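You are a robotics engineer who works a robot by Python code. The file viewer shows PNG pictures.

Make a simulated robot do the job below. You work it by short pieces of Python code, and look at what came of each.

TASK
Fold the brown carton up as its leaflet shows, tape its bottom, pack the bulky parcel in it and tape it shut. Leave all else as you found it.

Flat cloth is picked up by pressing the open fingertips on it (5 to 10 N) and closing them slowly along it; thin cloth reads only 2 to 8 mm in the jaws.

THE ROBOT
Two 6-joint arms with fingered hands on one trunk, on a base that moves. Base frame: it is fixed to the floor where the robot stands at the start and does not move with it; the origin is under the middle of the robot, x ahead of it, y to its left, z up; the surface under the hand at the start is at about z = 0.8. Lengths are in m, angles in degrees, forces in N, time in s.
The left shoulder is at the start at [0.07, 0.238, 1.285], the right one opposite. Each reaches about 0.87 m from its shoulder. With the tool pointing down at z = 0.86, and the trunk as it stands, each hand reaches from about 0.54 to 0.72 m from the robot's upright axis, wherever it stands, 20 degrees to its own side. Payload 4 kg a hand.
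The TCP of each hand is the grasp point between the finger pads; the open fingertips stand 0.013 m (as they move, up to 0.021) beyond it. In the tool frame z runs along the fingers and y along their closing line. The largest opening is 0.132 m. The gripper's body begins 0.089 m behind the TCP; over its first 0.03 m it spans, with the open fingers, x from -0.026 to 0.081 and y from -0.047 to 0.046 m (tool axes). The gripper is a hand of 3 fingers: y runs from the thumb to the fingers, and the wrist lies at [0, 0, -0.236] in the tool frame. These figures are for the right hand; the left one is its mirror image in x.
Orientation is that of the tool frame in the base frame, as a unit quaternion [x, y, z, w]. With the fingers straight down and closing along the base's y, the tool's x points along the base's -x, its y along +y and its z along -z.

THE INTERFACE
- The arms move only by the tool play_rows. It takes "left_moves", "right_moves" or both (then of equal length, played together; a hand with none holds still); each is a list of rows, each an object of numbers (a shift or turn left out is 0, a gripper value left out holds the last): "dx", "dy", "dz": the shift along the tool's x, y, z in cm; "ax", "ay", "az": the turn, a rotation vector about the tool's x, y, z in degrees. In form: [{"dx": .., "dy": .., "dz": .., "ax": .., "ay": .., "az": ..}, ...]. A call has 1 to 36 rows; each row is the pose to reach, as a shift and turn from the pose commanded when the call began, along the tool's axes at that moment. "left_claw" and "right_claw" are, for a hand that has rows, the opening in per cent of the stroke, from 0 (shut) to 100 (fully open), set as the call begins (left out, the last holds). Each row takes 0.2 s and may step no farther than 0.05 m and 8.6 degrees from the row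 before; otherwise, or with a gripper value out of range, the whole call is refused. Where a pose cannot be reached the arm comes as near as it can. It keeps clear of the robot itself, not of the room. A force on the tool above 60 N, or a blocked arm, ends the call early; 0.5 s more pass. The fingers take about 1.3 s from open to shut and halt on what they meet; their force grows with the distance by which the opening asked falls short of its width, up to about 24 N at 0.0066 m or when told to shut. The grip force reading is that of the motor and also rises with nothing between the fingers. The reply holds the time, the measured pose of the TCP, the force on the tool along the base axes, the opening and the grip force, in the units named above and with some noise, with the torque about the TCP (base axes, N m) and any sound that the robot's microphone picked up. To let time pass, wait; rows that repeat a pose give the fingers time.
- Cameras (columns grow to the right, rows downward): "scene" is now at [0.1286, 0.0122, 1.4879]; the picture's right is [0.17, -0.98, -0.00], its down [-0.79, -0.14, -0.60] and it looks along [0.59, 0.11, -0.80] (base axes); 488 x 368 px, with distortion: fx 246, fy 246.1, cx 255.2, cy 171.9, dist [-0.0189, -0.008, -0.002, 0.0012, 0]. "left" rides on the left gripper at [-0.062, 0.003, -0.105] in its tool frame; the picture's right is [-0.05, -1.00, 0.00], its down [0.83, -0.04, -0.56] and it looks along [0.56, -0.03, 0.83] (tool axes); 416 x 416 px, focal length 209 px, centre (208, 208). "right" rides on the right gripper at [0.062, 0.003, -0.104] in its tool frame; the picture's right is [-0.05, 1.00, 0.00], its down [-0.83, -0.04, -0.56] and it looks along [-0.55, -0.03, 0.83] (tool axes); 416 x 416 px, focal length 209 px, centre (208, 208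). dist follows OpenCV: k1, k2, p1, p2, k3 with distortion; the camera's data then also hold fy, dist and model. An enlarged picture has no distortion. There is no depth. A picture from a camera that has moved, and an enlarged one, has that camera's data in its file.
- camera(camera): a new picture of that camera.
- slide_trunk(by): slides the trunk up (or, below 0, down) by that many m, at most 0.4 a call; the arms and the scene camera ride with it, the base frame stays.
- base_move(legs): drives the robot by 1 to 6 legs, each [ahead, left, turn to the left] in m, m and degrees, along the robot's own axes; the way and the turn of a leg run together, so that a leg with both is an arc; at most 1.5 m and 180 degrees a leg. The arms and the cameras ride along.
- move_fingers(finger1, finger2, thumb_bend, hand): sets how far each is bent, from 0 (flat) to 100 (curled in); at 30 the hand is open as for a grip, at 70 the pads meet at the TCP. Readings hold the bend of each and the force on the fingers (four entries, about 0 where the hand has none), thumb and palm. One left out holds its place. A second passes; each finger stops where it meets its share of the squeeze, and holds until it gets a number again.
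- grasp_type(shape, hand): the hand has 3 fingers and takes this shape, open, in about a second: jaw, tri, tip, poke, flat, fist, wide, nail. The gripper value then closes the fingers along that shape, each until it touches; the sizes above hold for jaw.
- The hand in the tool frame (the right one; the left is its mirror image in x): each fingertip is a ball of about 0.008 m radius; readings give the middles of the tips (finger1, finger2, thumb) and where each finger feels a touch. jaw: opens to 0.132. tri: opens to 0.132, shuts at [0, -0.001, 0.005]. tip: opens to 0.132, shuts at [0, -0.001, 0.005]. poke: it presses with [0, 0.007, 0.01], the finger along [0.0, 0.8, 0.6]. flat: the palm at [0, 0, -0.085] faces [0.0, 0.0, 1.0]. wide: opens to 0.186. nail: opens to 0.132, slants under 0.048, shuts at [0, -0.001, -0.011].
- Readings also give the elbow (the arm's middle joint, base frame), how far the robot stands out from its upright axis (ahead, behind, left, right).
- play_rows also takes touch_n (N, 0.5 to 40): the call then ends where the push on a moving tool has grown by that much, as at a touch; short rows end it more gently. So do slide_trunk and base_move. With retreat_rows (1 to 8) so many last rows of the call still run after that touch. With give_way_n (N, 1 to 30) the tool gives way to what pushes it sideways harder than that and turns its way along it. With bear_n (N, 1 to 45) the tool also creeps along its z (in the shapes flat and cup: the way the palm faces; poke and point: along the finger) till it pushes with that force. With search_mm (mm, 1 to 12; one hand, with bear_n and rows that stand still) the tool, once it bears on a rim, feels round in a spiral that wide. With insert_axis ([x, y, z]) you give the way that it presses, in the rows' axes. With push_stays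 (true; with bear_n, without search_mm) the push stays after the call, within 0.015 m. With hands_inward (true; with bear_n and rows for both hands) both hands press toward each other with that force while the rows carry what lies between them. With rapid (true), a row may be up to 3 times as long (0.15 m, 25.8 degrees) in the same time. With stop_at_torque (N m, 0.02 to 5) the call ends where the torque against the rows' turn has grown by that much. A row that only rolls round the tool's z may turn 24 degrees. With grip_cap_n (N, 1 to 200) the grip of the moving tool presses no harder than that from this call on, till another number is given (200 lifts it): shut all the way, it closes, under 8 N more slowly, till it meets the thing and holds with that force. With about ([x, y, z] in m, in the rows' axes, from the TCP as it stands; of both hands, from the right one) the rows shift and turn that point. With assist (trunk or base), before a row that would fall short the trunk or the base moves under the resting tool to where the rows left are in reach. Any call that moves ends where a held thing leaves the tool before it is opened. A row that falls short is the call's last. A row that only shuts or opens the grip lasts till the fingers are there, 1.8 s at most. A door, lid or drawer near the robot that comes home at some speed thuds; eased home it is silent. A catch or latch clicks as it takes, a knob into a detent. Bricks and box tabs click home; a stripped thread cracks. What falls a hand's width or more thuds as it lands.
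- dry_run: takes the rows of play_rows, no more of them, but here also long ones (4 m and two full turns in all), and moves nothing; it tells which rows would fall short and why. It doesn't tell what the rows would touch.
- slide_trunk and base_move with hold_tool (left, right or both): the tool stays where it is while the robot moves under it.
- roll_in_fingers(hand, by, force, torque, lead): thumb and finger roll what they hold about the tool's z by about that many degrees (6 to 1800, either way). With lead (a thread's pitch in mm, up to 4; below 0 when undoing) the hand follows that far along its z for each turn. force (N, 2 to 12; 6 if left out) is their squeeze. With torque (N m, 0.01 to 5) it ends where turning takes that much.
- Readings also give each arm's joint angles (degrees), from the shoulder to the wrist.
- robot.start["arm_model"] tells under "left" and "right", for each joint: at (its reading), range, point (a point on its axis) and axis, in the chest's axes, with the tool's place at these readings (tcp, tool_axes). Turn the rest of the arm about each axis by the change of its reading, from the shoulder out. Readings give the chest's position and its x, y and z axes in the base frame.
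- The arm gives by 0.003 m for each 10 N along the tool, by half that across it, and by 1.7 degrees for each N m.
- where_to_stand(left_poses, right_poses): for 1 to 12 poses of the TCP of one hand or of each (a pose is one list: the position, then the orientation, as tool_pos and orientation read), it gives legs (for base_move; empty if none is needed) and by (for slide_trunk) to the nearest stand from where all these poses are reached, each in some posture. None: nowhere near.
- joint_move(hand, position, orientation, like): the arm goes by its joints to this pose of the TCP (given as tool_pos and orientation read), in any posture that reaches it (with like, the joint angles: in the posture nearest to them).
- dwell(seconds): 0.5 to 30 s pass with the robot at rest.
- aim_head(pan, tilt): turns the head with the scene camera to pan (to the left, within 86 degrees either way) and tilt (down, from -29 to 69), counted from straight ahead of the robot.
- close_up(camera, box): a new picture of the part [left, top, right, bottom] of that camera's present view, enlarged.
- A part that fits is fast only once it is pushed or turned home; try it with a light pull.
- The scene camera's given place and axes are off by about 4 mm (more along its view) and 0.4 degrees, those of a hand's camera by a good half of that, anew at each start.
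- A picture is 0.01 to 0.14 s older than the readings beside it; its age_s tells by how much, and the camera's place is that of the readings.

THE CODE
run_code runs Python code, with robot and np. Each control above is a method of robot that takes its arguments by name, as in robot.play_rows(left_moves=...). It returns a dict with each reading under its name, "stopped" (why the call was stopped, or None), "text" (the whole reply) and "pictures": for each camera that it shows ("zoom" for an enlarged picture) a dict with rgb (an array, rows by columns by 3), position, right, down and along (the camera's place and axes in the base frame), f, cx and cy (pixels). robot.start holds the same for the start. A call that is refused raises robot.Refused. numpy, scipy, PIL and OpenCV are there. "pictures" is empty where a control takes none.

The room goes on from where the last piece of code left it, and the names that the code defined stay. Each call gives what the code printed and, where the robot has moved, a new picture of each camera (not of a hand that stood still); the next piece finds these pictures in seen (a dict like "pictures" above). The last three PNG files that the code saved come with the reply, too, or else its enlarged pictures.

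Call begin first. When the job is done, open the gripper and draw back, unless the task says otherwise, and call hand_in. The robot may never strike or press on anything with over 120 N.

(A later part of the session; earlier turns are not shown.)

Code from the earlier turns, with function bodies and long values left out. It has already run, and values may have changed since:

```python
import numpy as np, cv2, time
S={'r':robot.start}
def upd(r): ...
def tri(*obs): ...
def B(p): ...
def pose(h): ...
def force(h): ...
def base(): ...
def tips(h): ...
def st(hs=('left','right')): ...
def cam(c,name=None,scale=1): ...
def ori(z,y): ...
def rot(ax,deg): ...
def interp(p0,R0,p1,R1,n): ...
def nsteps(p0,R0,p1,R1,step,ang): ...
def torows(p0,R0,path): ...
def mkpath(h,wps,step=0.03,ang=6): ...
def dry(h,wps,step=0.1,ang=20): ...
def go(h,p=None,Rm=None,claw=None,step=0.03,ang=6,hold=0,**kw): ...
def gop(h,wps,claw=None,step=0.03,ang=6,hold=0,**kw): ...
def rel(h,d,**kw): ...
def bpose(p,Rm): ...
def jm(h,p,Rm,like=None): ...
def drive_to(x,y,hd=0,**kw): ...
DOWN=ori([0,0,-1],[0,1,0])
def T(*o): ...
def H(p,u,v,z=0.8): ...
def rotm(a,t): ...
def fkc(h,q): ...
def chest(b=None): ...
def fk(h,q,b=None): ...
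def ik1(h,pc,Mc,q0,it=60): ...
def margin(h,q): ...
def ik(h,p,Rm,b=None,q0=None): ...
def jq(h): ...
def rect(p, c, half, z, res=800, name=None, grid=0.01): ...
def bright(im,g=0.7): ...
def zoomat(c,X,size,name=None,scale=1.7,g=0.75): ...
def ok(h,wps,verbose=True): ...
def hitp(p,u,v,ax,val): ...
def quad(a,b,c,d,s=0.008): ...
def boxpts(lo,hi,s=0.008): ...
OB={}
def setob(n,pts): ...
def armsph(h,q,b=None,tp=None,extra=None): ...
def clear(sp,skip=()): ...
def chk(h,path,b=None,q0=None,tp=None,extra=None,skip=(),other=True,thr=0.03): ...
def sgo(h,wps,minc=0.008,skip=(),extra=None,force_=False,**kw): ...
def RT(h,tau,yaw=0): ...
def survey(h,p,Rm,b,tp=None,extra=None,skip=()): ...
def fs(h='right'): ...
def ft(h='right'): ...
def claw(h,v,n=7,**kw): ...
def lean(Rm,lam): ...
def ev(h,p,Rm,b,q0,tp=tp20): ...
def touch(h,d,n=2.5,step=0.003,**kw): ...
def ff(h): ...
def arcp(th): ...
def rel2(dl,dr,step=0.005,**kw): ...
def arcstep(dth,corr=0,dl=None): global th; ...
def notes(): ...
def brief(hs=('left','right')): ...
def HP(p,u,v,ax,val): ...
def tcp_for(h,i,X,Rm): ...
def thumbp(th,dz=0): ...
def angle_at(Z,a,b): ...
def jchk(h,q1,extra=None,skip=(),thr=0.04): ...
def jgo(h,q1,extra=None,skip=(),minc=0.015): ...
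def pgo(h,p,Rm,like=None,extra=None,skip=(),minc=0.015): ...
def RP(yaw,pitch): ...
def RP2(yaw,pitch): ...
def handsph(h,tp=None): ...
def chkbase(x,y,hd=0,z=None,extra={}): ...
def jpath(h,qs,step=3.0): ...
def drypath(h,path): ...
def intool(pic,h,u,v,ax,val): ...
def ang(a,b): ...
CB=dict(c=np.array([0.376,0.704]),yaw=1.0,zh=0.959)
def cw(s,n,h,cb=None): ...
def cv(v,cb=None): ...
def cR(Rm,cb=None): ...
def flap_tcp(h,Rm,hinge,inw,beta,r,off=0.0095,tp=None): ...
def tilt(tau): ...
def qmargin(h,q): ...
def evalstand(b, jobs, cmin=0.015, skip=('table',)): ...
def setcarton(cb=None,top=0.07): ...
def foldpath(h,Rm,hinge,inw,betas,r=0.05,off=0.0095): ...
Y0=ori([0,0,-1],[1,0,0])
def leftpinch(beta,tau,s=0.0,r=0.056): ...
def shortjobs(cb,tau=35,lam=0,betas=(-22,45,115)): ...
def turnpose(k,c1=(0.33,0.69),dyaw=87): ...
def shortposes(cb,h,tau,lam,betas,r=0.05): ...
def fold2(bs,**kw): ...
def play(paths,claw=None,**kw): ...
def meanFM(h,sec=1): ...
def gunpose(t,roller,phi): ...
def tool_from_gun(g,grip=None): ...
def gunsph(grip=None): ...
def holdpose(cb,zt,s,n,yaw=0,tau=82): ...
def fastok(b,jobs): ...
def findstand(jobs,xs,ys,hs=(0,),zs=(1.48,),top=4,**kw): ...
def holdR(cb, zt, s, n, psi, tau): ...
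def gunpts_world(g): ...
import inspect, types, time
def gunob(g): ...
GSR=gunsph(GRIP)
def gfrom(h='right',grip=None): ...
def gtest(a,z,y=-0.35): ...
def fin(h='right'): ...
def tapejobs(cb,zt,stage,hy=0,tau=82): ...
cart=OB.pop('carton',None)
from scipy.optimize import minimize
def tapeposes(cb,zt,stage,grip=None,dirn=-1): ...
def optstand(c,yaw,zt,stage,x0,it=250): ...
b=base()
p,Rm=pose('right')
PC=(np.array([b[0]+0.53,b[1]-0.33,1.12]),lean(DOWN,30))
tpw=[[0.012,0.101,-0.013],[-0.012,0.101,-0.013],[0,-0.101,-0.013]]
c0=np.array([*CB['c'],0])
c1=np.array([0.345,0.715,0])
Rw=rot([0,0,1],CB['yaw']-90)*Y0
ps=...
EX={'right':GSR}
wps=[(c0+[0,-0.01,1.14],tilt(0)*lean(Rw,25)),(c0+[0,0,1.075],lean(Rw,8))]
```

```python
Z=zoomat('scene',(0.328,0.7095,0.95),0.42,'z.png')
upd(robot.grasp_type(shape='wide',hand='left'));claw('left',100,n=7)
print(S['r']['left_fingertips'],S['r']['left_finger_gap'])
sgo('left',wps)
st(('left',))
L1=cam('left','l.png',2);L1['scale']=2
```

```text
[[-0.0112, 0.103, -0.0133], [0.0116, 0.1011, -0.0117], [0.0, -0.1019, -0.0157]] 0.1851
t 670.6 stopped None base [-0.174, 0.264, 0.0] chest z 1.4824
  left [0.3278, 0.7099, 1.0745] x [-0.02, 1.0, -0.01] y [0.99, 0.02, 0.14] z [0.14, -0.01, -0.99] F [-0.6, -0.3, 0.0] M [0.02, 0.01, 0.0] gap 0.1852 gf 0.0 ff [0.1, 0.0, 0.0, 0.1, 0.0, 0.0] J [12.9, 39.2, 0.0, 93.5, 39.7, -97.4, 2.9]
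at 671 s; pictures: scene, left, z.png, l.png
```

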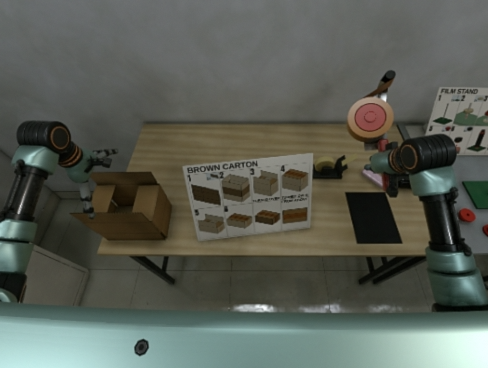

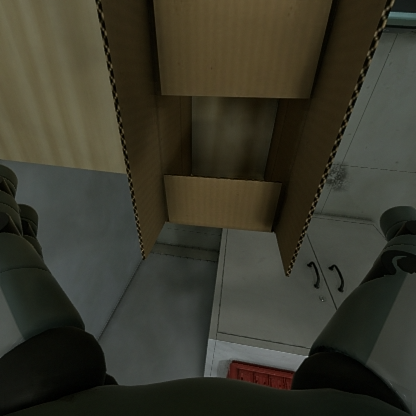

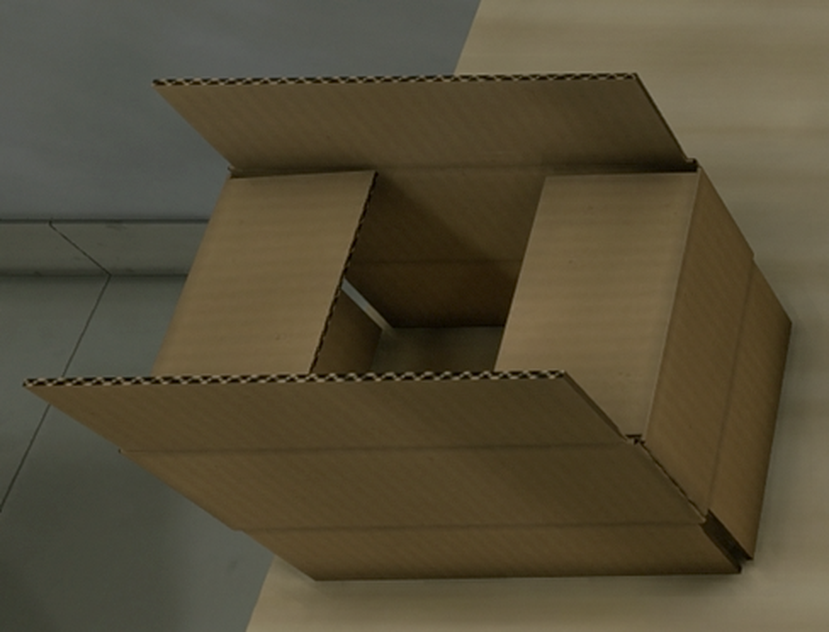

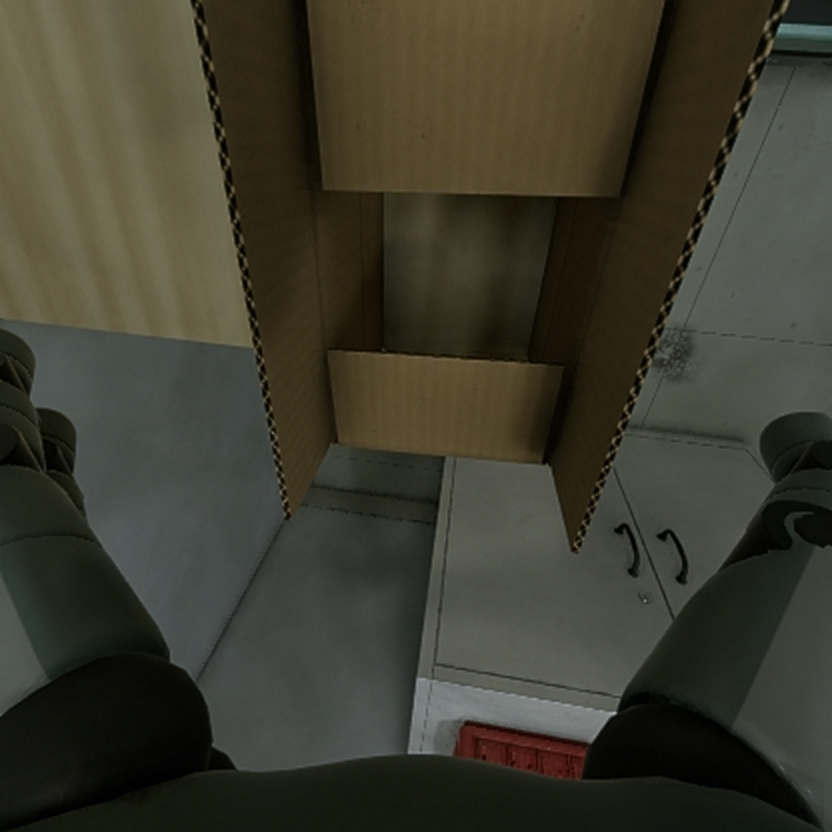

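```python
def T2(*o): 
    X,e=tri(*[(p,u/p.get('scale',1),v/p.get('scale',1)) for p,u,v in o]);return X.round(4),e
print(T2((Z,153,82),(L1,287,518)),T2((Z,23,383),(L1,577,552)))
for u,v in ((153,82),(637,75),(23,383),(567,374)): print('Z',HP(Z,u,v,2,1.029))
for u,v in ((287,518),(197,0),(577,552),(783,0)): print('L',HP(L1,u,v,2,1.029))
WT={}
for v in (85,70,55,40,25,12):
    claw('left',v,n=4);WT[v]=np.array(S['r']['left_fingertips']);print(v,S['r']['left_finger_gap'],S['r']['left_fingertips'])
claw('left',100,n=8);WT[100]=np.array(S['r']['left_fingertips']);print(S['r']['left_finger_gap'])
```

```text
(array([0.3845, 0.7959, 1.055 ]), [0.0006, 0.0006]) (array([0.251 , 0.7998, 1.0437]), [0.0003, 0.0003])
Z [0.4031 0.8186 1.029 ]
Z [0.4079 0.6045 1.029 ]
Z [0.2577 0.8118 1.029 ]
Z [0.2626 0.5963 1.029 ]
L [0.3978 0.8258 1.029 ]
L [0.4024 0.6195 1.029 ]
L [0.2438 0.8166 1.029 ]
L [0.2506 0.6135 1.029 ]
85 0.1593 [[-0.0124, 0.0861, -0.0036], [0.0118, 0.0853, -0.0019], [0.0, -0.088, -0.0042]]
70 0.13 [[-0.0127, 0.0723, 0.0052], [0.0117, 0.0726, 0.006], [-0.0004, -0.0737, 0.0046]]
55 0.1007 [[-0.0115, 0.0593, 0.0056], [0.0119, 0.0597, 0.0049], [0.0005, -0.06, 0.0043]]
40 0.0742 [[-0.0124, 0.0453, 0.0048], [0.0123, 0.0446, 0.0049], [0.0001, -0.0459, 0.0043]]
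25 0.0459 [[-0.0121, 0.0312, 0.0057], [0.0116, 0.0303, 0.0048], [0.0, -0.0315, 0.0033]]
12 0.0218 [[-0.0122, 0.0188, 0.0046], [0.0128, 0.019, 0.0047], [-0.0003, -0.0201, 0.0037]]
0.1846
at 684 s; pictures: scene
```

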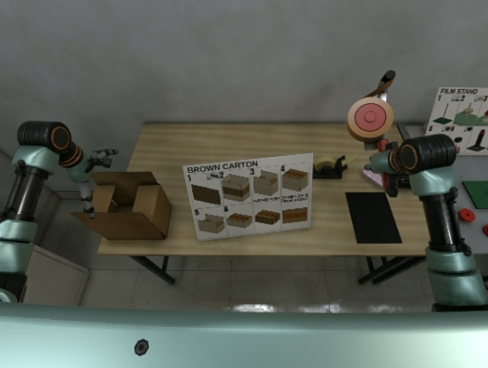

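```python
def widefold(h,cb,Rm,betas,r=0.054,zh=None,off=0.0098,**kw):
    zh=cb['zh']+0.002 if zh is None else zh
    for be in betas:
        b_=np.radians(be);y=0.072-r*np.sin(b_)+off*np.cos(b_);z=zh+r*np.cos(b_)+off*np.sin(b_)
        v=float(np.clip((y-0.008)/0.00093,0,100));tz=np.interp(v,[0,70,85,100],[0.0047,0.005,-0.003,-0.014])
        p=np.array([*cb['c'],z])-Rm.apply([0,0,tz])
        go(h,p,Rm,claw=v,step=0.006,hold=1,**kw)
        print(be,round(v),S['r'][h+'_finger_gap'],end=' ');brief(h)
        if S['r']['stopped'] or np.linalg.norm(force(h))>16: break
CB['c']=np.array([0.327,0.712]);CB['yaw']=91.3
Rw=rot([0,0,1],1.3)*Y0
sgo('left',[(np.array([*CB['c'],1.05]),Rw),(np.array([*CB['c'],1.004]),Rw)],skip=('carton',),step=0.01);brief('left')
widefold('left',CB,Rw,[-3,8,20,32,44],grip_cap_n=12)
Z=zoomat('scene',(0.328,0.7095,0.95),0.42,'z.png')
```

```text
686.0  l [0.3261, 0.7127, 1.0042] F[0.2, -0.6, 0.0] ff[0.0, 0.1, 0.0]   
-3 82 0.157 687.0  l [0.3284, 0.7132, 1.0131] F[-0.7, -0.6, 2.7] ff[0.6, 0.2, 1.6]   
8 71 0.1518 688.1  l [0.3272, 0.7113, 1.02] F[-0.1, 0.3, 1.1] ff[0.9, 0.6, 1.3]   
20 59 0.1246 689.1  l [0.3267, 0.7119, 1.0217] F[-0.4, 1.1, 3.9] ff[3.0, 2.6, 5.8]   
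32 47 0.1142 690.0  l [0.3295, 0.71, 1.019] F[-0.8, -0.3, 7.6] ff[3.4, 3.3, 7.0]   
44 36 0.0984 691.2  l [0.3272, 0.711, 1.0153] F[-0.3, -1.6, 11.4] ff[4.0, 3.7, 7.9]
at 691 s; pictures: scene, left, z.png
```

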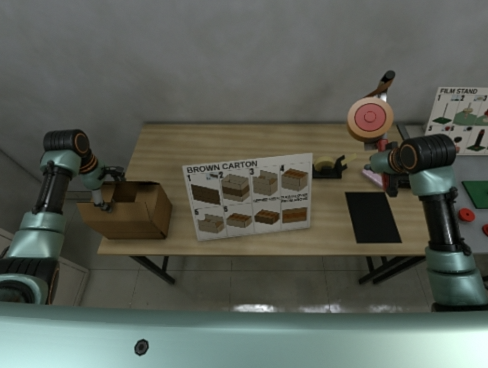

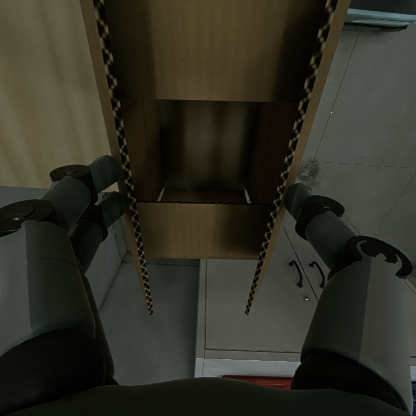

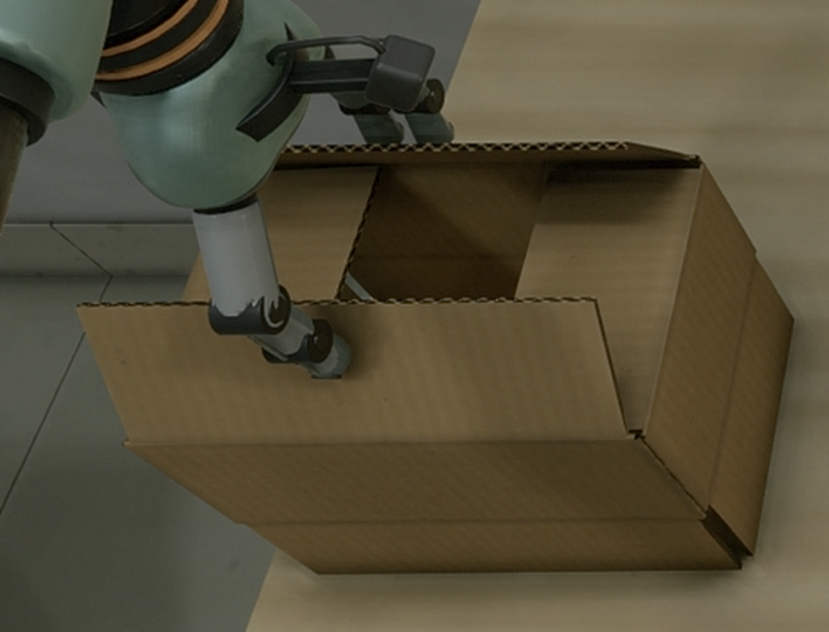

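```python
claw('left',36,n=5,grip_cap_n=20);print(S['r']['left_finger_gap'],end=' ');brief('left')
def widefold(h,cb,Rm,betas,r=0.054,zh=None,off=0.0098,hold=3,**kw):
    zh=cb['zh']+0.002 if zh is None else zh
    for be in betas:
        b_=np.radians(be);y=0.072-r*np.sin(b_)+off*np.cos(b_);z=zh+r*np.cos(b_)+off*np.sin(b_)
        v=float(np.clip((y-0.008)/0.00093,0,100));tz=np.interp(v,[0,70,85,100],[0.0047,0.005,-0.003,-0.014])
        p=np.array([*cb['c'],z])-Rm.apply([0,0,tz])
        go(h,p,Rm,claw=v,step=0.004,hold=hold,**kw)
        print(be,round(v),round(2*y-0.016,4),S['r'][h+'_finger_gap'],end=' ');brief(h)
        if S['r']['stopped'] or np.linalg.norm(force(h))>20: break
widefold('left',CB,Rw,[54,64,73])
Z=zoomat('scene',(0.328,0.7095,0.95),0.42,'z.png')
```

```text
0.0986 692.3  l [0.326, 0.7112, 1.0141] F[0.9, -1.3, 9.8] ff[3.0, 2.6, 5.1]   
54 28 0.0521 0.0993 693.6  l [0.3274, 0.7123, 1.0083] F[0.1, -0.8, 13.5] ff[3.8, 3.2, 7.3]   
64 21 0.0395 0.0995 694.9  l [0.3276, 0.7124, 1.0002] F[-0.2, 0.2, 18.6] ff[4.9, 4.3, 9.4]   
73 16 0.0304 0.0998 696.2  l [0.3272, 0.7128, 0.9942] F[-0.4, 0.4, 24.2] ff[6.0, 5.4, 11.3]
at 696 s; pictures: scene, left, z.png
```

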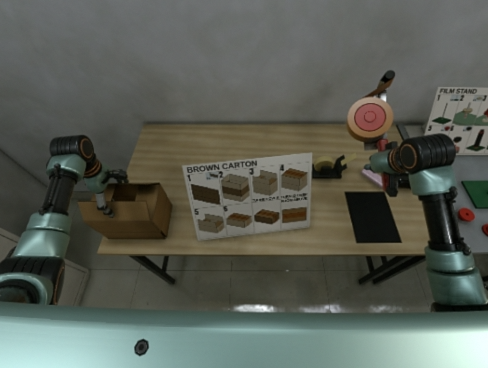

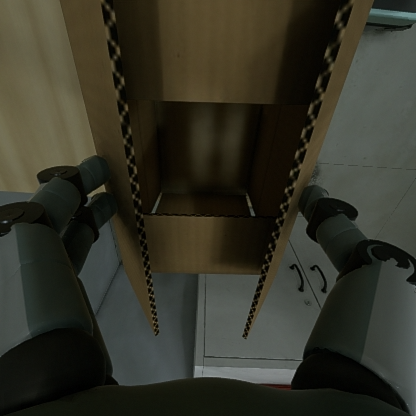

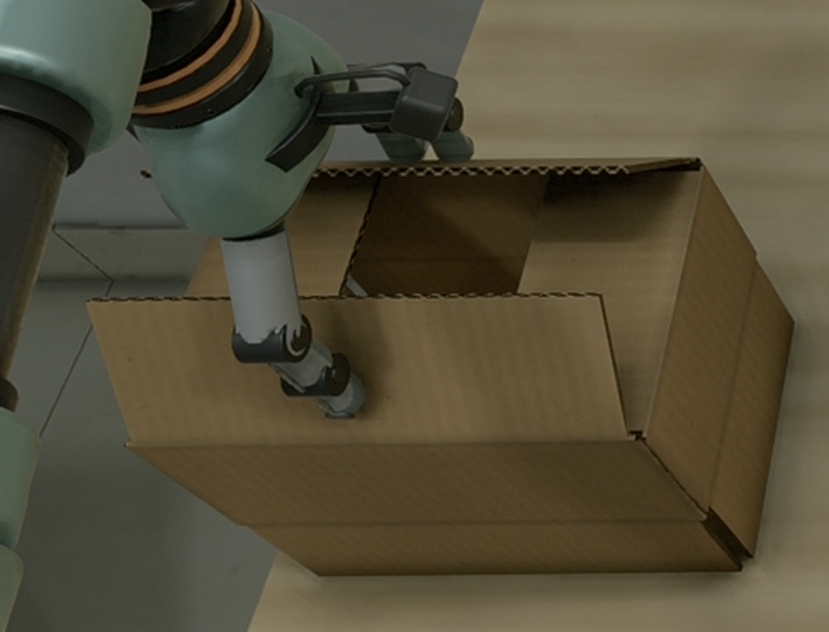

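```python
print(S['r']['left_grasp_force'],S['r']['left_bend'],S['r']['left_fingertips'])
go('left',np.array([*CB['c'],1.012]),Rw,step=0.004,hold=2);print(S['r']['left_finger_gap'],S['r']['left_grasp_force'],end=' ');brief('left')
claw('left',33,n=6,grip_cap_n=200);print(S['r']['left_finger_gap'],S['r']['left_grasp_force'],end=' ');brief('left')
Z=zoomat('scene',(0.328,0.7095,0.95),0.42,'z.png')
```

```text
5.0 [37.0, 37.0, 41.0] [[-0.0121, 0.0623, 0.0042], [0.0124, 0.0631, 0.0049], [-0.0001, -0.0622, 0.0031]]
0.101 5.2 697.8  l [0.3259, 0.7133, 0.9979] F[0.7, 0.4, 0.7] ff[3.1, 2.6, 5.2]   
0.1051 5.4 699.2  l [0.326, 0.7133, 0.998] F[1.0, -0.3, 2.2] ff[3.4, 3.1, 5.1]
at 699 s; pictures: scene, left, z.png
```

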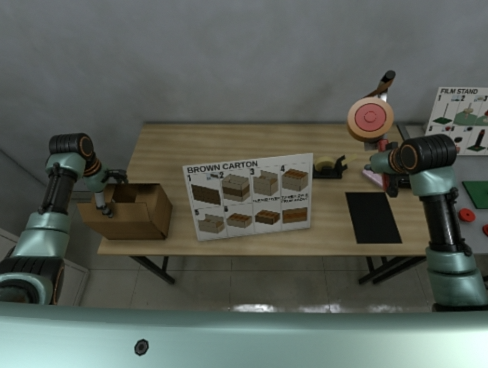

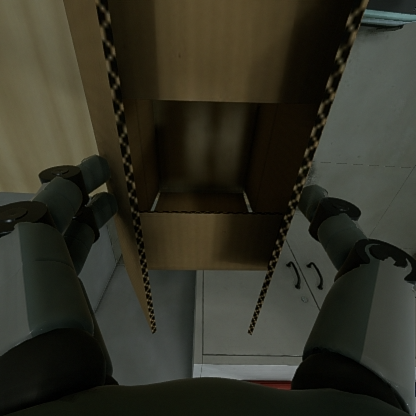

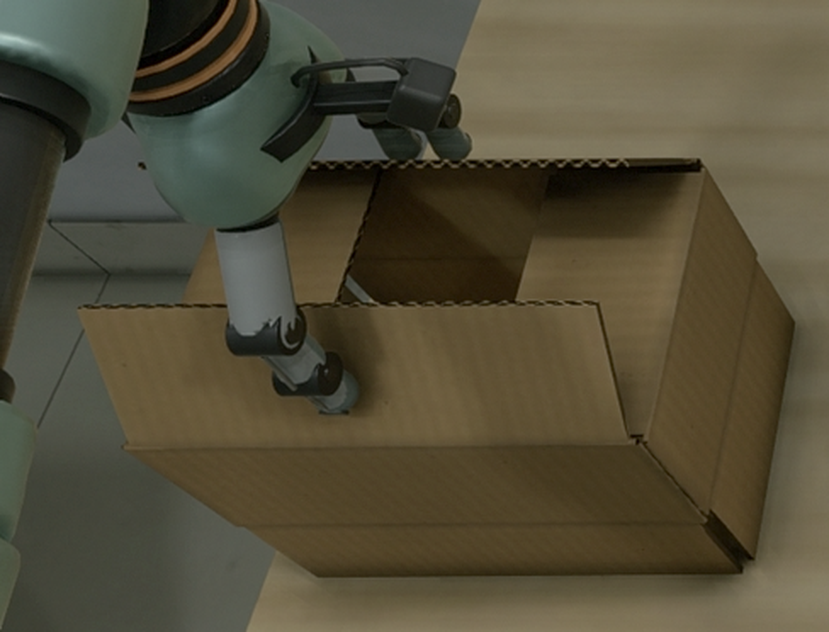

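```python
go('left',np.array([*CB['c'],1.019]),Rw,step=0.004,hold=2);print(S['r']['left_finger_gap'],S['r']['left_grasp_force'],end=' ');brief('left')
def mf(h,b,**kw):
    upd(robot.move_fingers(hand=h,finger1=b,finger2=b,thumb_bend=b));print('bend',b,S['r'][h+'_bend'],np.array(S['r'][h+'_fingertips'])[:,1:].tolist(),end=' ');brief(h)
mf('left',43);mf('left',48)
Z=zoomat('scene',(0.328,0.7095,0.95),0.42,'z.png')
```

```text
0.0978 4.8 701.3  l [0.3257, 0.7108, 1.0191] F[-0.2, -0.5, 0.0] ff[1.3, 1.6, 2.9]   
bend 43 [46.0, 46.0, 46.0] [[0.0478, 0.006], [0.0486, 0.0046], [-0.049, 0.0031]] 702.5  l [0.3255, 0.7106, 1.0193] F[-0.3, -0.2, 0.0] ff[2.7, 1.6, 4.6]   
bend 48 [52.0, 52.0, 53.0] [[0.0392, 0.0043], [0.0387, 0.0049], [-0.0366, 0.0039]] 703.5  l [0.3261, 0.7106, 1.0191] F[-0.7, -0.1, 1.2] ff[1.9, 2.9, 5.1]
at 703 s; pictures: scene, left, z.png
```

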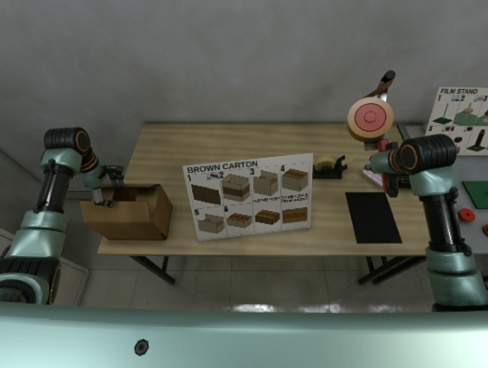

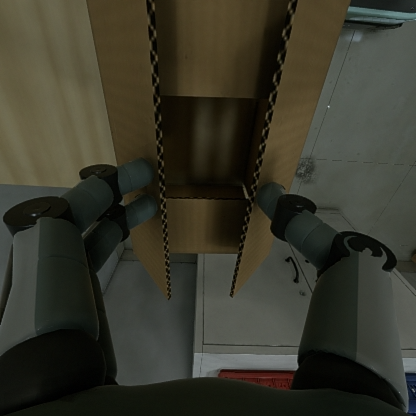

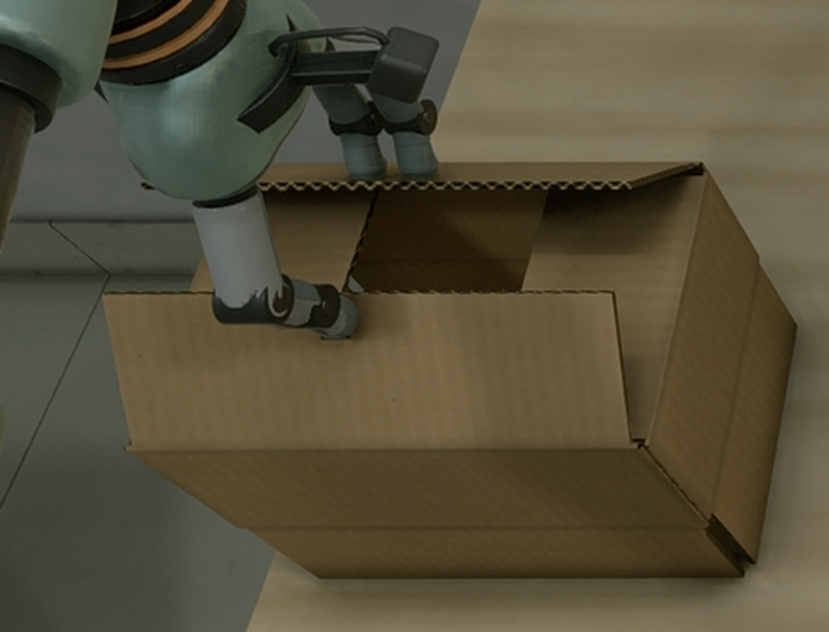

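```python
def lz(z,**kw):
    go('left',np.array([*CB['c'],z]),Rw,step=0.004,hold=1,**kw);brief('left')
lz(1.008);mf('left',52);lz(0.995);mf('left',56);lz(0.984)
touch('left',[0,0,-0.02],n=6,step=0.002);brief('left')
Z=zoomat('scene',(0.328,0.7095,0.95),0.42,'z.png')
```

```text
704.4  l [0.3268, 0.7115, 1.0131] F[-1.5, -1.7, 10.5] ff[2.2, 3.5, 5.7]   
bend 52 [49.0, 49.0, 49.0] [[0.0436, 0.0036], [0.0431, 0.0037], [-0.0425, 0.004]] 705.7  l [0.3259, 0.7118, 1.0089] F[-0.7, 0.4, 4.5] ff[2.4, 2.6, 5.4]   
707.2  l [0.3292, 0.7122, 1.0] F[1.4, -0.2, 12.2] ff[3.1, 3.4, 3.7]   
bend 56 [53.0, 53.0, 50.0] [[0.0362, 0.0057], [0.0357, 0.0058], [-0.0462, 0.0043]] 708.2  l [0.3296, 0.7115, 0.999] F[2.3, 0.4, 9.0] ff[4.1, 4.0, 4.7]   
709.7  l [0.3278, 0.7118, 0.9878] F[2.2, -0.1, 16.4] ff[4.1, 4.0, 8.7]   
711.7  l [0.3297, 0.712, 0.984] F[0.2, -1.3, 9.7] ff[2.8, 1.9, 5.0]  stopped in row 8 (left hand): the force on the tool changed by as much
at 712 s; pictures: scene, left, z.png
```

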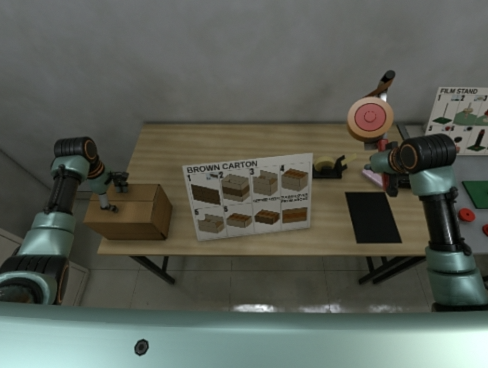

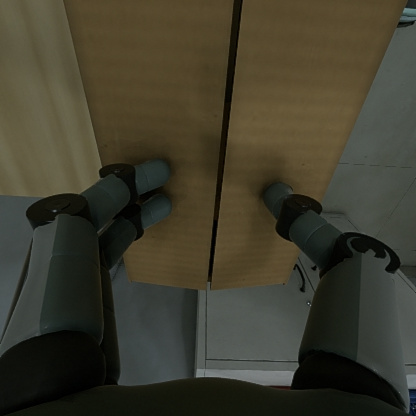

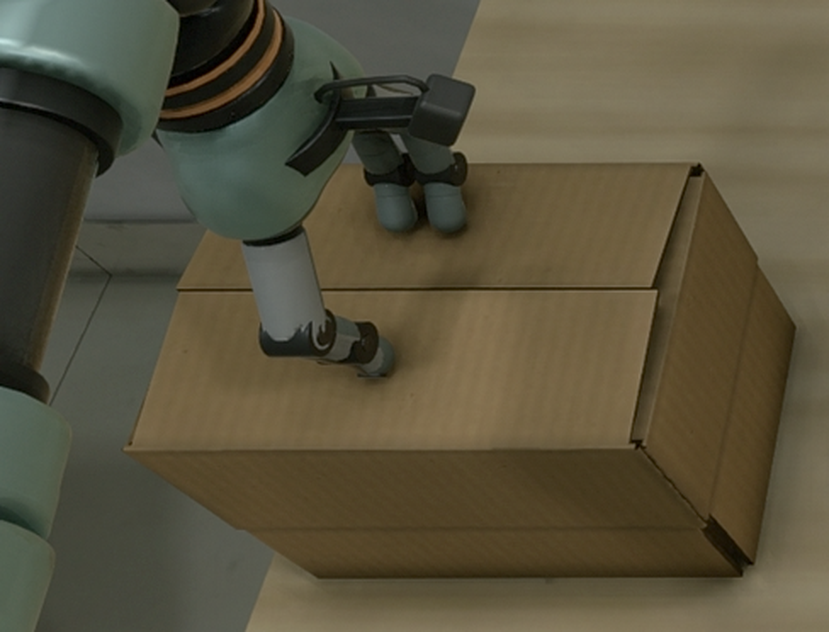

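```python
for k in range(5):
    rel('left',[0,0,-0.003],step=0.003,hold=1);brief('left')
    if force('left')[2]>21: break
print(meanFM('left',5),pose('left')[0],S['r']['left_fingertips'])
Z=zoomat('scene',(0.328,0.7095,0.95),0.42,'z.png')
L1=cam('left','l.png',2);L1['scale']=2
```

```text
712.3  l [0.3299, 0.7127, 0.9797] F[0.9, -2.0, 14.3] ff[3.8, 2.4, 7.1]   
712.8  l [0.331, 0.7129, 0.979] F[0.0, -1.4, 13.7] ff[3.8, 2.6, 7.2]   
713.3  l [0.3313, 0.7128, 0.9785] F[0.1, 0.2, 17.8] ff[6.6, 4.5, 7.3]   
713.8  l [0.3314, 0.7123, 0.9772] F[-0.0, 1.7, 23.9] ff[8.4, 5.5, 9.4]   
(array([-0.55,  0.96, 23.66]), array([-0.055,  0.024,  0.06 ])) [0.33161015 0.7123164  0.9772    ] [[-0.0118, 0.0296, 0.0043], [0.0122, 0.0286, 0.0052], [0.0002, -0.0422, 0.005]]
at 719 s; pictures: scene, left, z.png, l.png
```

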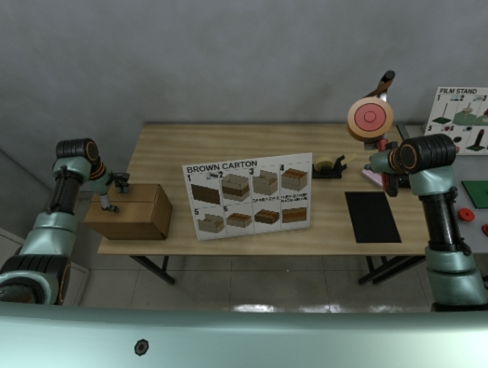

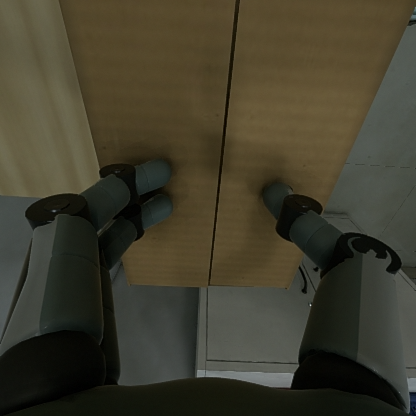

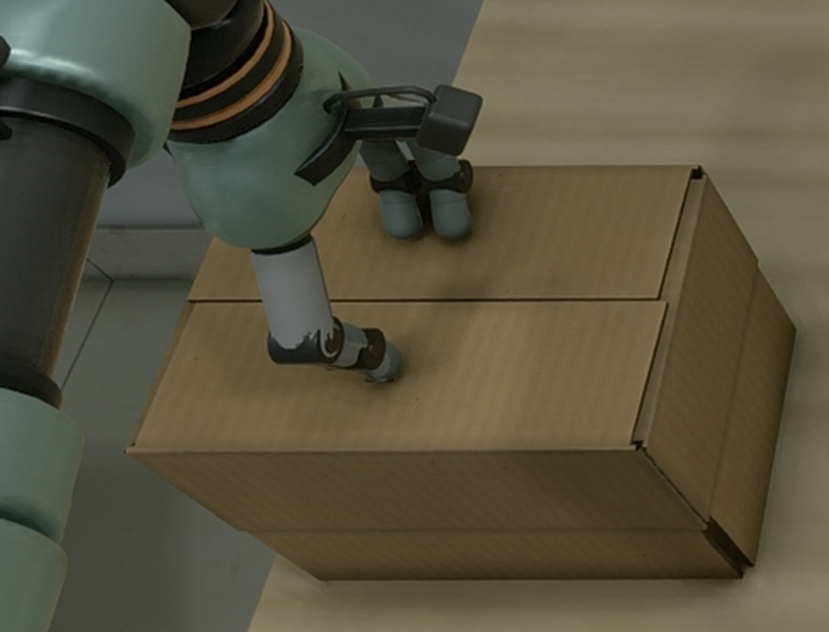

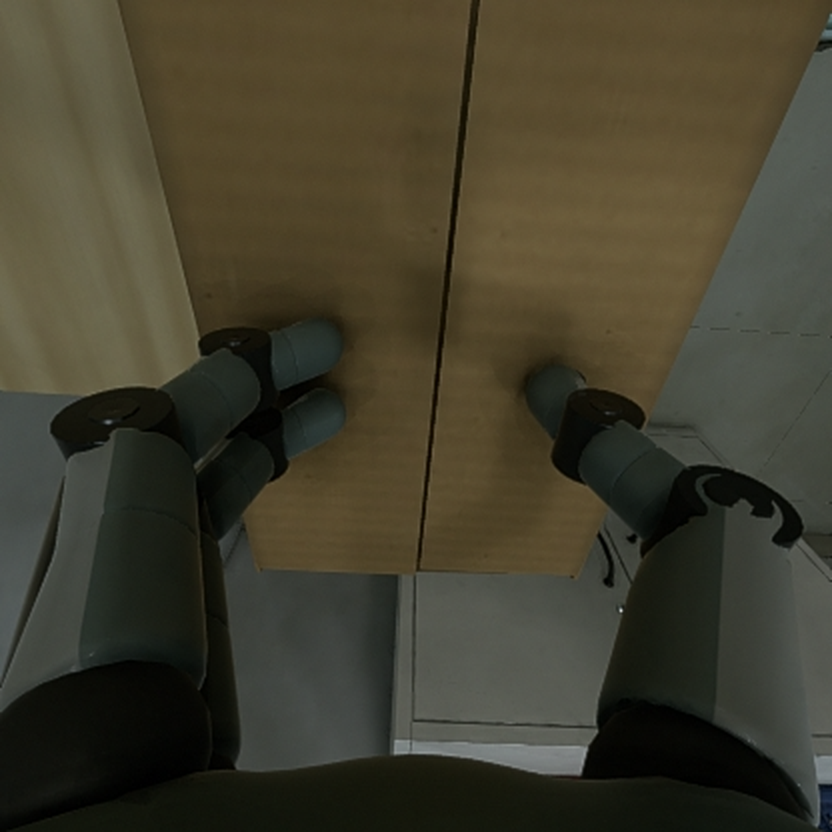

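```python
for u,v in ((690,166),(632,448),(133,448),(705,174),(646,447),(125,449),(189,299),(660,299)): print((u,v),HP(Z,u,v,2,0.963))
for u,v in ((475,0),(418,572),(260,570),(575,577),(118,0),(829,10)): print('L',(u,v),HP(L1,u,v,2,0.964))
for k in range(8):
    rel('left',[0,0,0.006],step=0.003,hold=1);brief('left')
go('left',np.array([*CB['c'],1.04]),Rw,step=0.01)
Z=zoomat('scene',(0.328,0.7095,0.95),0.42,'z.png')
```

```text
(690, 166) [0.4027 0.6009 0.963 ]
(632, 448) [0.2597 0.5926 0.963 ]
(133, 448) [0.2588 0.8074 0.963 ]
(705, 174) [0.3982 0.5927 0.963 ]
(646, 447) [0.2602 0.5867 0.963 ]
(125, 449) [0.2583 0.8106 0.963 ]
(189, 299) [0.3307 0.8115 0.963 ]
(660, 299) [0.3316 0.598  0.963 ]
L (475, 0) [0.3255 0.6258 0.964 ]
L (418, 572) [0.3226 0.8131 0.964 ]
L (260, 570) [0.394  0.8176 0.964 ]
L (575, 577) [0.2509 0.8108 0.964 ]
L (118, 0) [0.3978 0.6312 0.964 ]
L (829, 10) [0.2535 0.622  0.964 ]
719.5  l [0.3311, 0.7123, 0.9775] F[1.2, 0.1, 13.7] ff[5.0, 4.5, 4.4]   
720.3  l [0.3298, 0.7129, 0.9807] F[0.7, -2.1, 6.1] ff[1.9, 1.3, 3.2]   
721.4  l [0.3291, 0.7129, 0.9873] F[-0.3, -0.1, 5.1] ff[3.1, 0.0, 2.9]   
722.5  l [0.3293, 0.7136, 0.9894] F[-0.5, -1.6, 1.9] ff[1.5, 0.0, 0.9]   
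723.6  l [0.329, 0.7134, 0.9954] F[-0.1, 0.5, 0.8] ff[0.8, 0.0, 0.2]  stopped in row 3 (left hand): the held thing left the tool; the comman ['stopped in row 3 (left hand): the held thing left the tool; the commanded pose is now the measured one']
724.7  l [0.329, 0.7137, 0.9993] F[-0.4, -0.2, -0.5] ff[0.0, 0.0, 0.0]   
725.8  l [0.3293, 0.7139, 1.0066] F[-0.2, -0.5, 0.1] ff[0.1, 0.1, 0.1]   
726.9  l [0.3298, 0.7133, 1.0133] F[0.4, -0.7, -0.7] ff[0.0, 0.0, 0.1]
at 728 s; pictures: scene, left, z.png
```

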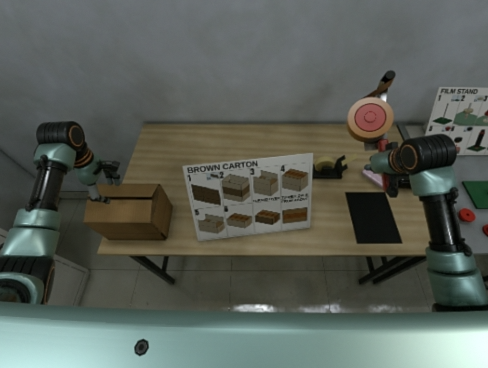

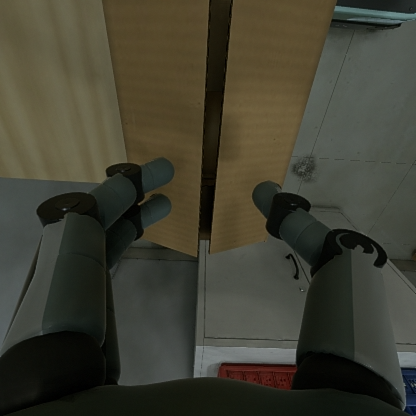

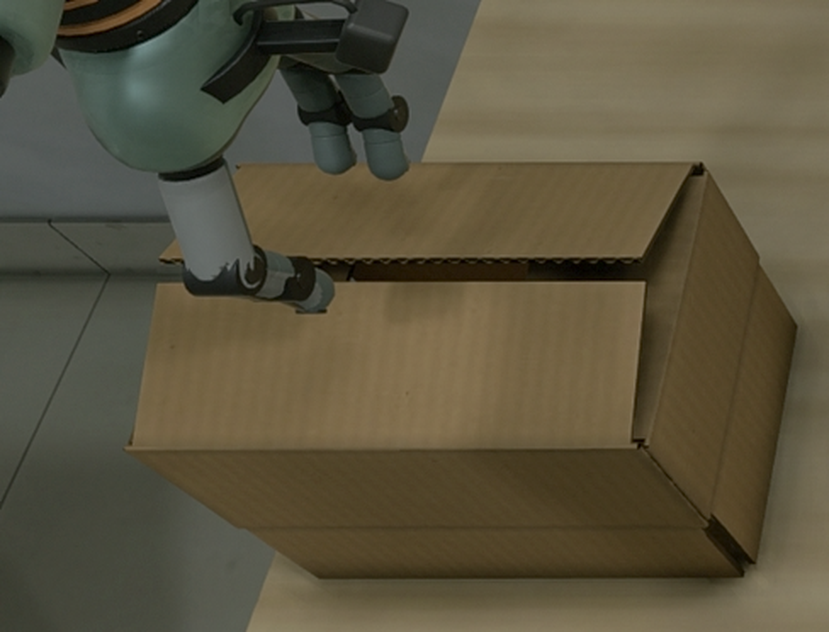

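```python
cart=OB.pop('carton',None)
def optfix(c,yaw,zt,stage,x0,hd,hy,it=90):
    cb=dict(c=np.array(c),yaw=yaw,zh=0.959)
    def f(x):
        v=np.array(x0)+x*0.05
        s,info=evalstand((v[0],v[1],hd,v[2]),tapejobs(cb,zt,stage,hy));f.info=info
        return -s if info is not None else 99+(-99-s)*1000
    r=minimize(f,np.zeros(3),method='Nelder-Mead',options=dict(maxfev=it,initial_simplex=np.vstack([np.zeros(3),np.eye(3)])))
    s=-f(r.x);v=np.array(x0)+r.x*0.05
    print(yaw,'hd',hd,'hy',hy,'stage',stage,'score',round(s,1),v.round(3).tolist(),f.info and [f.info[0][0],f.info[0][-1],f.info[1][0]])
    return v
t0=time.time()
for yaw,c in ((-15,(0.345,0.715)),(-25,(0.35,0.71))):
  for dh in (10,22):
    for hy in (-5,10):
        hd=yaw+dh;a=np.radians(hd)
        for stage,back in ((1,0.58),(2,0.66)):
            optfix(c,yaw,0.964,stage,[c[0]-back*np.cos(a),c[1]-back*np.sin(a)+0.08,1.3],hd,hy)
print(time.time()-t0)
```

```text
-15 hd -5 hy -5 stage 1 score 1.9 [-0.224, 0.818, 1.273] [[71, 0, 0, 14, 91, -80, -11], [23, -9, 0, 112, 74, -86, 17], [17, -8, 0, 85, 77, -106, 11]]
-15 hd -5 hy -5 stage 2 score 16.8 [-0.336, 0.922, 1.273] [[41, 8, 0, 80, 92, -83, 4], [19, 8, 0, 104, 92, -80, 5], [51, -7, 0, 29, 76, -97, -11]]
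-15 hd -5 hy 10 stage 1 score -3.5 [-0.215, 0.809, 1.32] [[68, -1, 0, 11, 92, -79, -17], [16, -11, 0, 111, 73, -86, 9], [3, -8, 0, 94, 74, -92, 7]]
-15 hd -5 hy 10 stage 2 score 16.5 [-0.403, 0.93, 1.264] [[56, 6, 0, 55, 92, -84, -7], [31, 6, 0, 87, 91, -81, 0], [52, -8, 0, 29, 78, -82, -8]]
-15 hd 7 hy -5 stage 1 score 6.0 [-0.261, 0.748, 1.327] [[64, 7, 0, 18, 95, -75, -14], [16, -3, 0, 110, 74, -73, 11], [34, -10, 0, 48, 71, -109, -10]]
-15 hd 7 hy -5 stage 2 score 6.8 [-0.268, 0.836, 1.344] [[14, 18, 0, 108, 95, -66, 7], [-8, 12, 0, 121, 91, -64, -2], [49, -11, 0, 19, 69, -102, -24]]
-15 hd 7 hy 10 stage 1 score 2.3 [-0.261, 0.727, 1.33] [[65, 5, 0, 15, 95, -73, -16], [16, -8, 0, 109, 70, -75, 9], [20, -8, 0, 71, 74, -99, 0]]
-15 hd 7 hy 10 stage 2 score 15.2 [-0.404, 0.834, 1.149] [[55, 13, 0, 78, 87, -77, 17], [34, 12, 0, 107, 84, -73, 25], [64, -12, 0, 27, 77, -92, 1]]
-25 hd -15 hy -5 stage 1 score 1.9 [-0.19, 0.911, 1.282] [[70, 0, 0, 14, 91, -80, -12], [22, -9, 0, 112, 75, -86, 16], [17, -8, 0, 84, 77, -105, 9]]
-25 hd -15 hy -5 stage 2 score 17.5 [-0.293, 1.036, 1.25] [[45, 8, 0, 78, 92, -83, 5], [22, 8, 0, 103, 92, -80, 8], [53, -7, 0, 30, 77, -97, -8]]
-25 hd -15 hy 10 stage 1 score -3.6 [-0.179, 0.9, 1.338] [[67, 0, 0, 11, 92, -80, -19], [14, -11, 0, 111, 74, -86, 7], [2, -8, 0, 92, 74, -91, 4]]
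-25 hd -15 hy 10 stage 2 score 14.9 [-0.325, 1.043, 1.32] [[46, 7, 0, 62, 93, -84, -9], [23, 6, 0, 89, 92, -81, -6], [48, -8, 0, 27, 79, -81, -14]]
-25 hd -3 hy -5 stage 1 score 6.0 [-0.242, 0.848, 1.325] [[64, 7, 0, 18, 95, -75, -14], [17, -3, 0, 110, 74, -74, 11], [35, -10, 0, 48, 71, -109, -10]]
-25 hd -3 hy -5 stage 2 score 5.6 [-0.25, 0.935, 1.316] [[19, 17, 0, 107, 93, -68, 10], [-3, 12, 0, 122, 88, -65, 4], [52, -11, 0, 18, 70, -102, -22]]
-25 hd -3 hy 10 stage 1 score 9.2 [-0.272, 0.806, 1.102] [[83, 3, 0, 21, 86, -72, 9], [50, -12, 0, 106, 59, -84, 37], [34, -7, 0, 92, 83, -105, 35]]
-25 hd -3 hy 10 stage 2 score 10.9 [-0.313, 0.948, 1.31] [[30, 14, 0, 91, 93, -71, 5], [9, 11, 0, 110, 89, -67, 3], [50, -11, 0, 23, 75, -89, -16]]
34.53229641914368
at 728 s; pictures: none, as the robot has not moved
```

```python
CB['c']=np.array([0.3265,0.707]);CB['yaw']=90.8
setcarton(top=0.035)
upd(robot.grasp_type(shape='wide',hand='left'));claw('left',100,n=7,grip_cap_n=12);print(S['r']['left_finger_gap'])
Rw=rot([0,0,1],0.8)*Y0
c0=np.array([*CB['c'],0]);c1=np.array([0.345,0.715,0]);DY=74.2
ps=[(c0+(c1-c0)*k+[0,0,0.955],rot([0,0,1],DY*k)*Rw) for k in np.linspace(0,1,6)]
print(chk('left',[(c0+[0,0,0.95],Rw)]+ps,skip=('carton',)))
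go('left',c0+[0,0,1.0],Rw,step=0.01)
go('left',c0+[0,0,0.962],Rw,step=0.005,touch_n=2);brief('left')
cam('left','l.png',2)
Z=zoomat('scene',(0.328,0.7095,0.95),0.42,'z.png')
```

```text
0.1857
{'err': np.float64(0.0001), 'marg': np.float64(25.4), 'q': [23.0, 25.0, 0.0, 62.0, 23.0, -88.0, 63.0], 'near': {}}
734.3  l [0.3274, 0.7077, 0.9625] F[-0.2, -0.2, 0.3] ff[0.0, 0.0, 0.0]
at 734 s; pictures: scene, left, l.png, z.png
```

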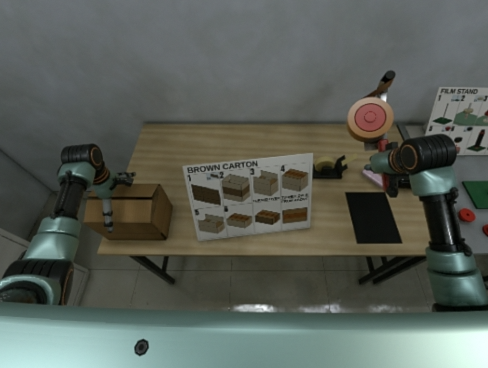

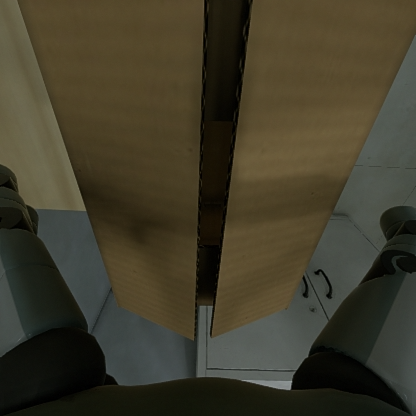

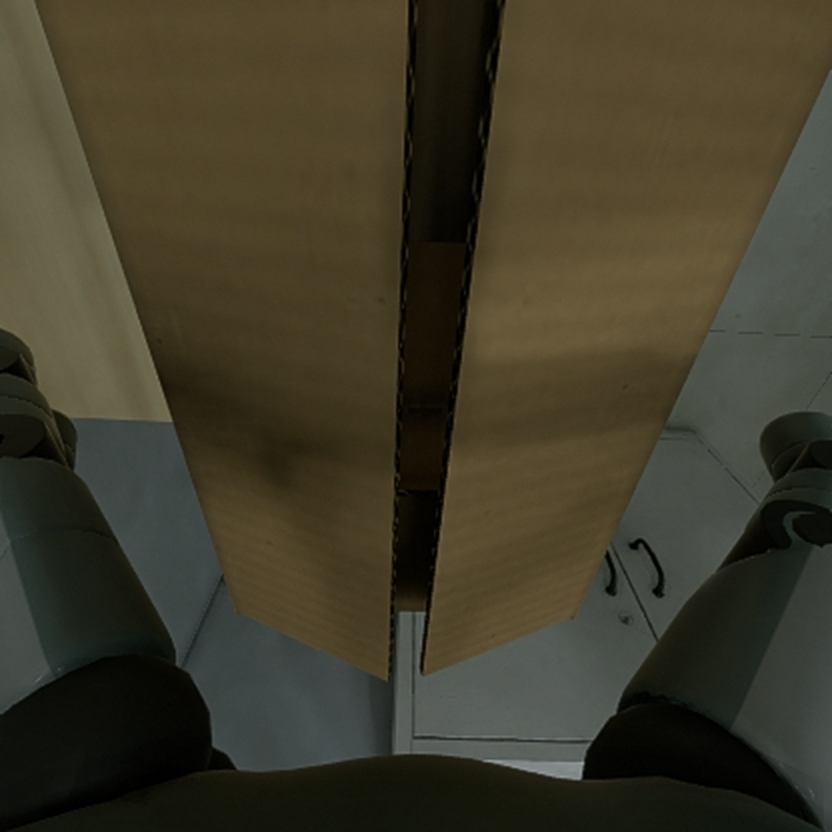

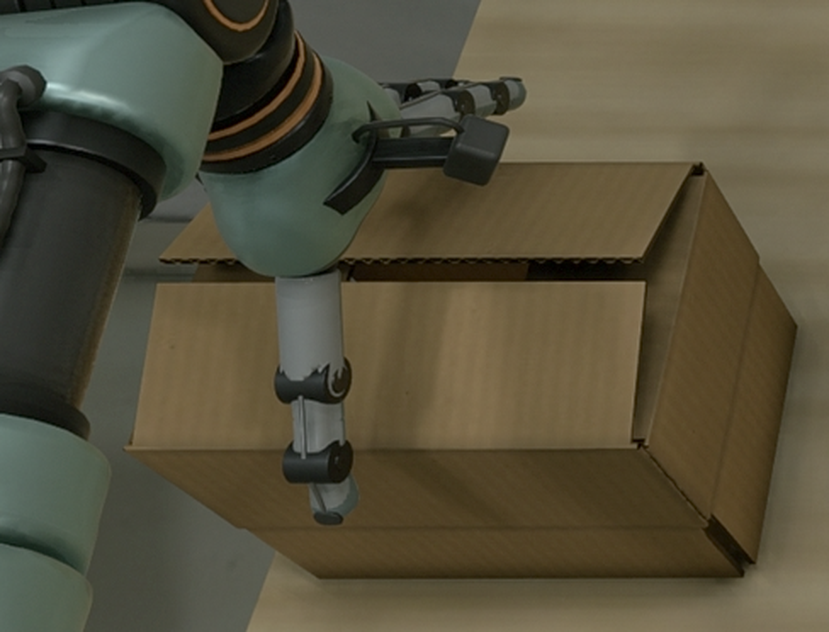

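```python
go('left',c0+[0,0,0.943],Rw,step=0.004,touch_n=2);brief('left')
claw('left',70,n=8,grip_cap_n=10);brief('left');print(S['r']['left_finger_gap'],S['r']['left_grasp_force'],S['r']['left_fingertips'],S['r'].get('left_touch'))
Z=zoomat('scene',(0.328,0.7095,0.95),0.42,'z.png')
```

```text
736.0  l [0.3271, 0.707, 0.9418] F[-0.4, 0.1, 0.9] ff[0.1, 0.1, 0.0]   
738.7  l [0.3266, 0.7064, 0.9442] F[-1.3, -1.0, 2.5] ff[1.9, 3.3, 6.5]   
0.154 5.3 [[-0.0119, 0.0854, -0.0022], [0.0123, 0.084, -0.001], [0.0003, -0.0841, -0.002]] [[-0.0116, 0.0739, -0.0194], [0.011, 0.0745, -0.0195], [-0.0001, -0.0728, -0.0188]]
at 739 s; pictures: scene, left, z.png
```

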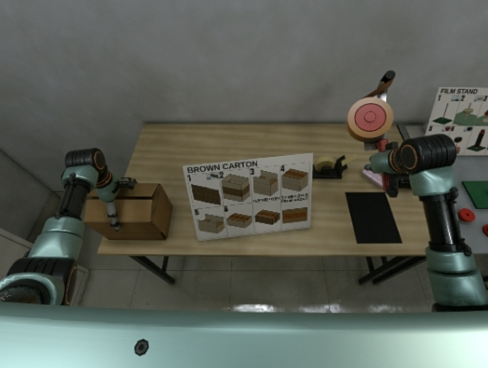

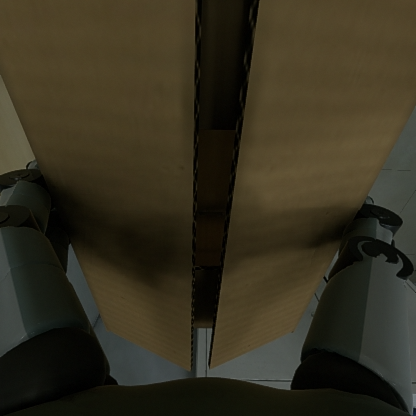

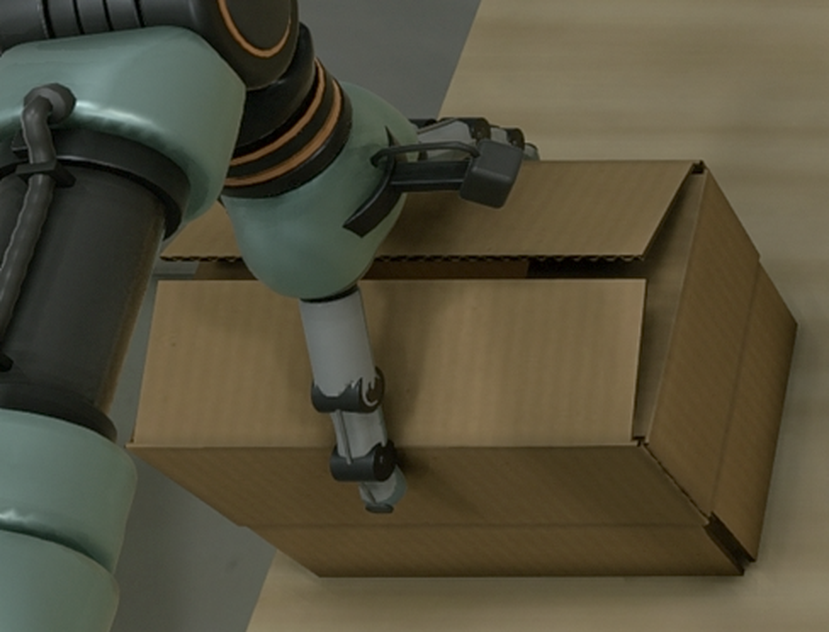

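```python
pw,Rw1=pose('left')
rel('left',[0,0,0.004],step=0.002,hold=1);print(meanFM('left',0.5));brief('left')
def tp_(k): return pw+(c1-c0)*np.array([min(1,2*k),k,0])+[0,0,0.004],rot([0,0,1],DY*k)*Rw1
play({'left':[tp_(k) for k in np.linspace(0.04,0.5,13)]});brief('left')
Z=zoomat('scene',(0.335,0.71,0.93),0.45,'z.png')
```

```text
(array([ 0.08, -0.43, -0.63]), array([ 0.017,  0.014, -0.04 ]))
740.3  l [0.3251, 0.7063, 0.9461] F[-0.4, -0.1, -0.2] ff[1.4, 3.3, 4.5]   
743.4  l [0.346, 0.7112, 0.9479] F[0.3, -1.0, -1.1] ff[3.8, 5.7, 9.8]
at 743 s; pictures: scene, left, z.png
```

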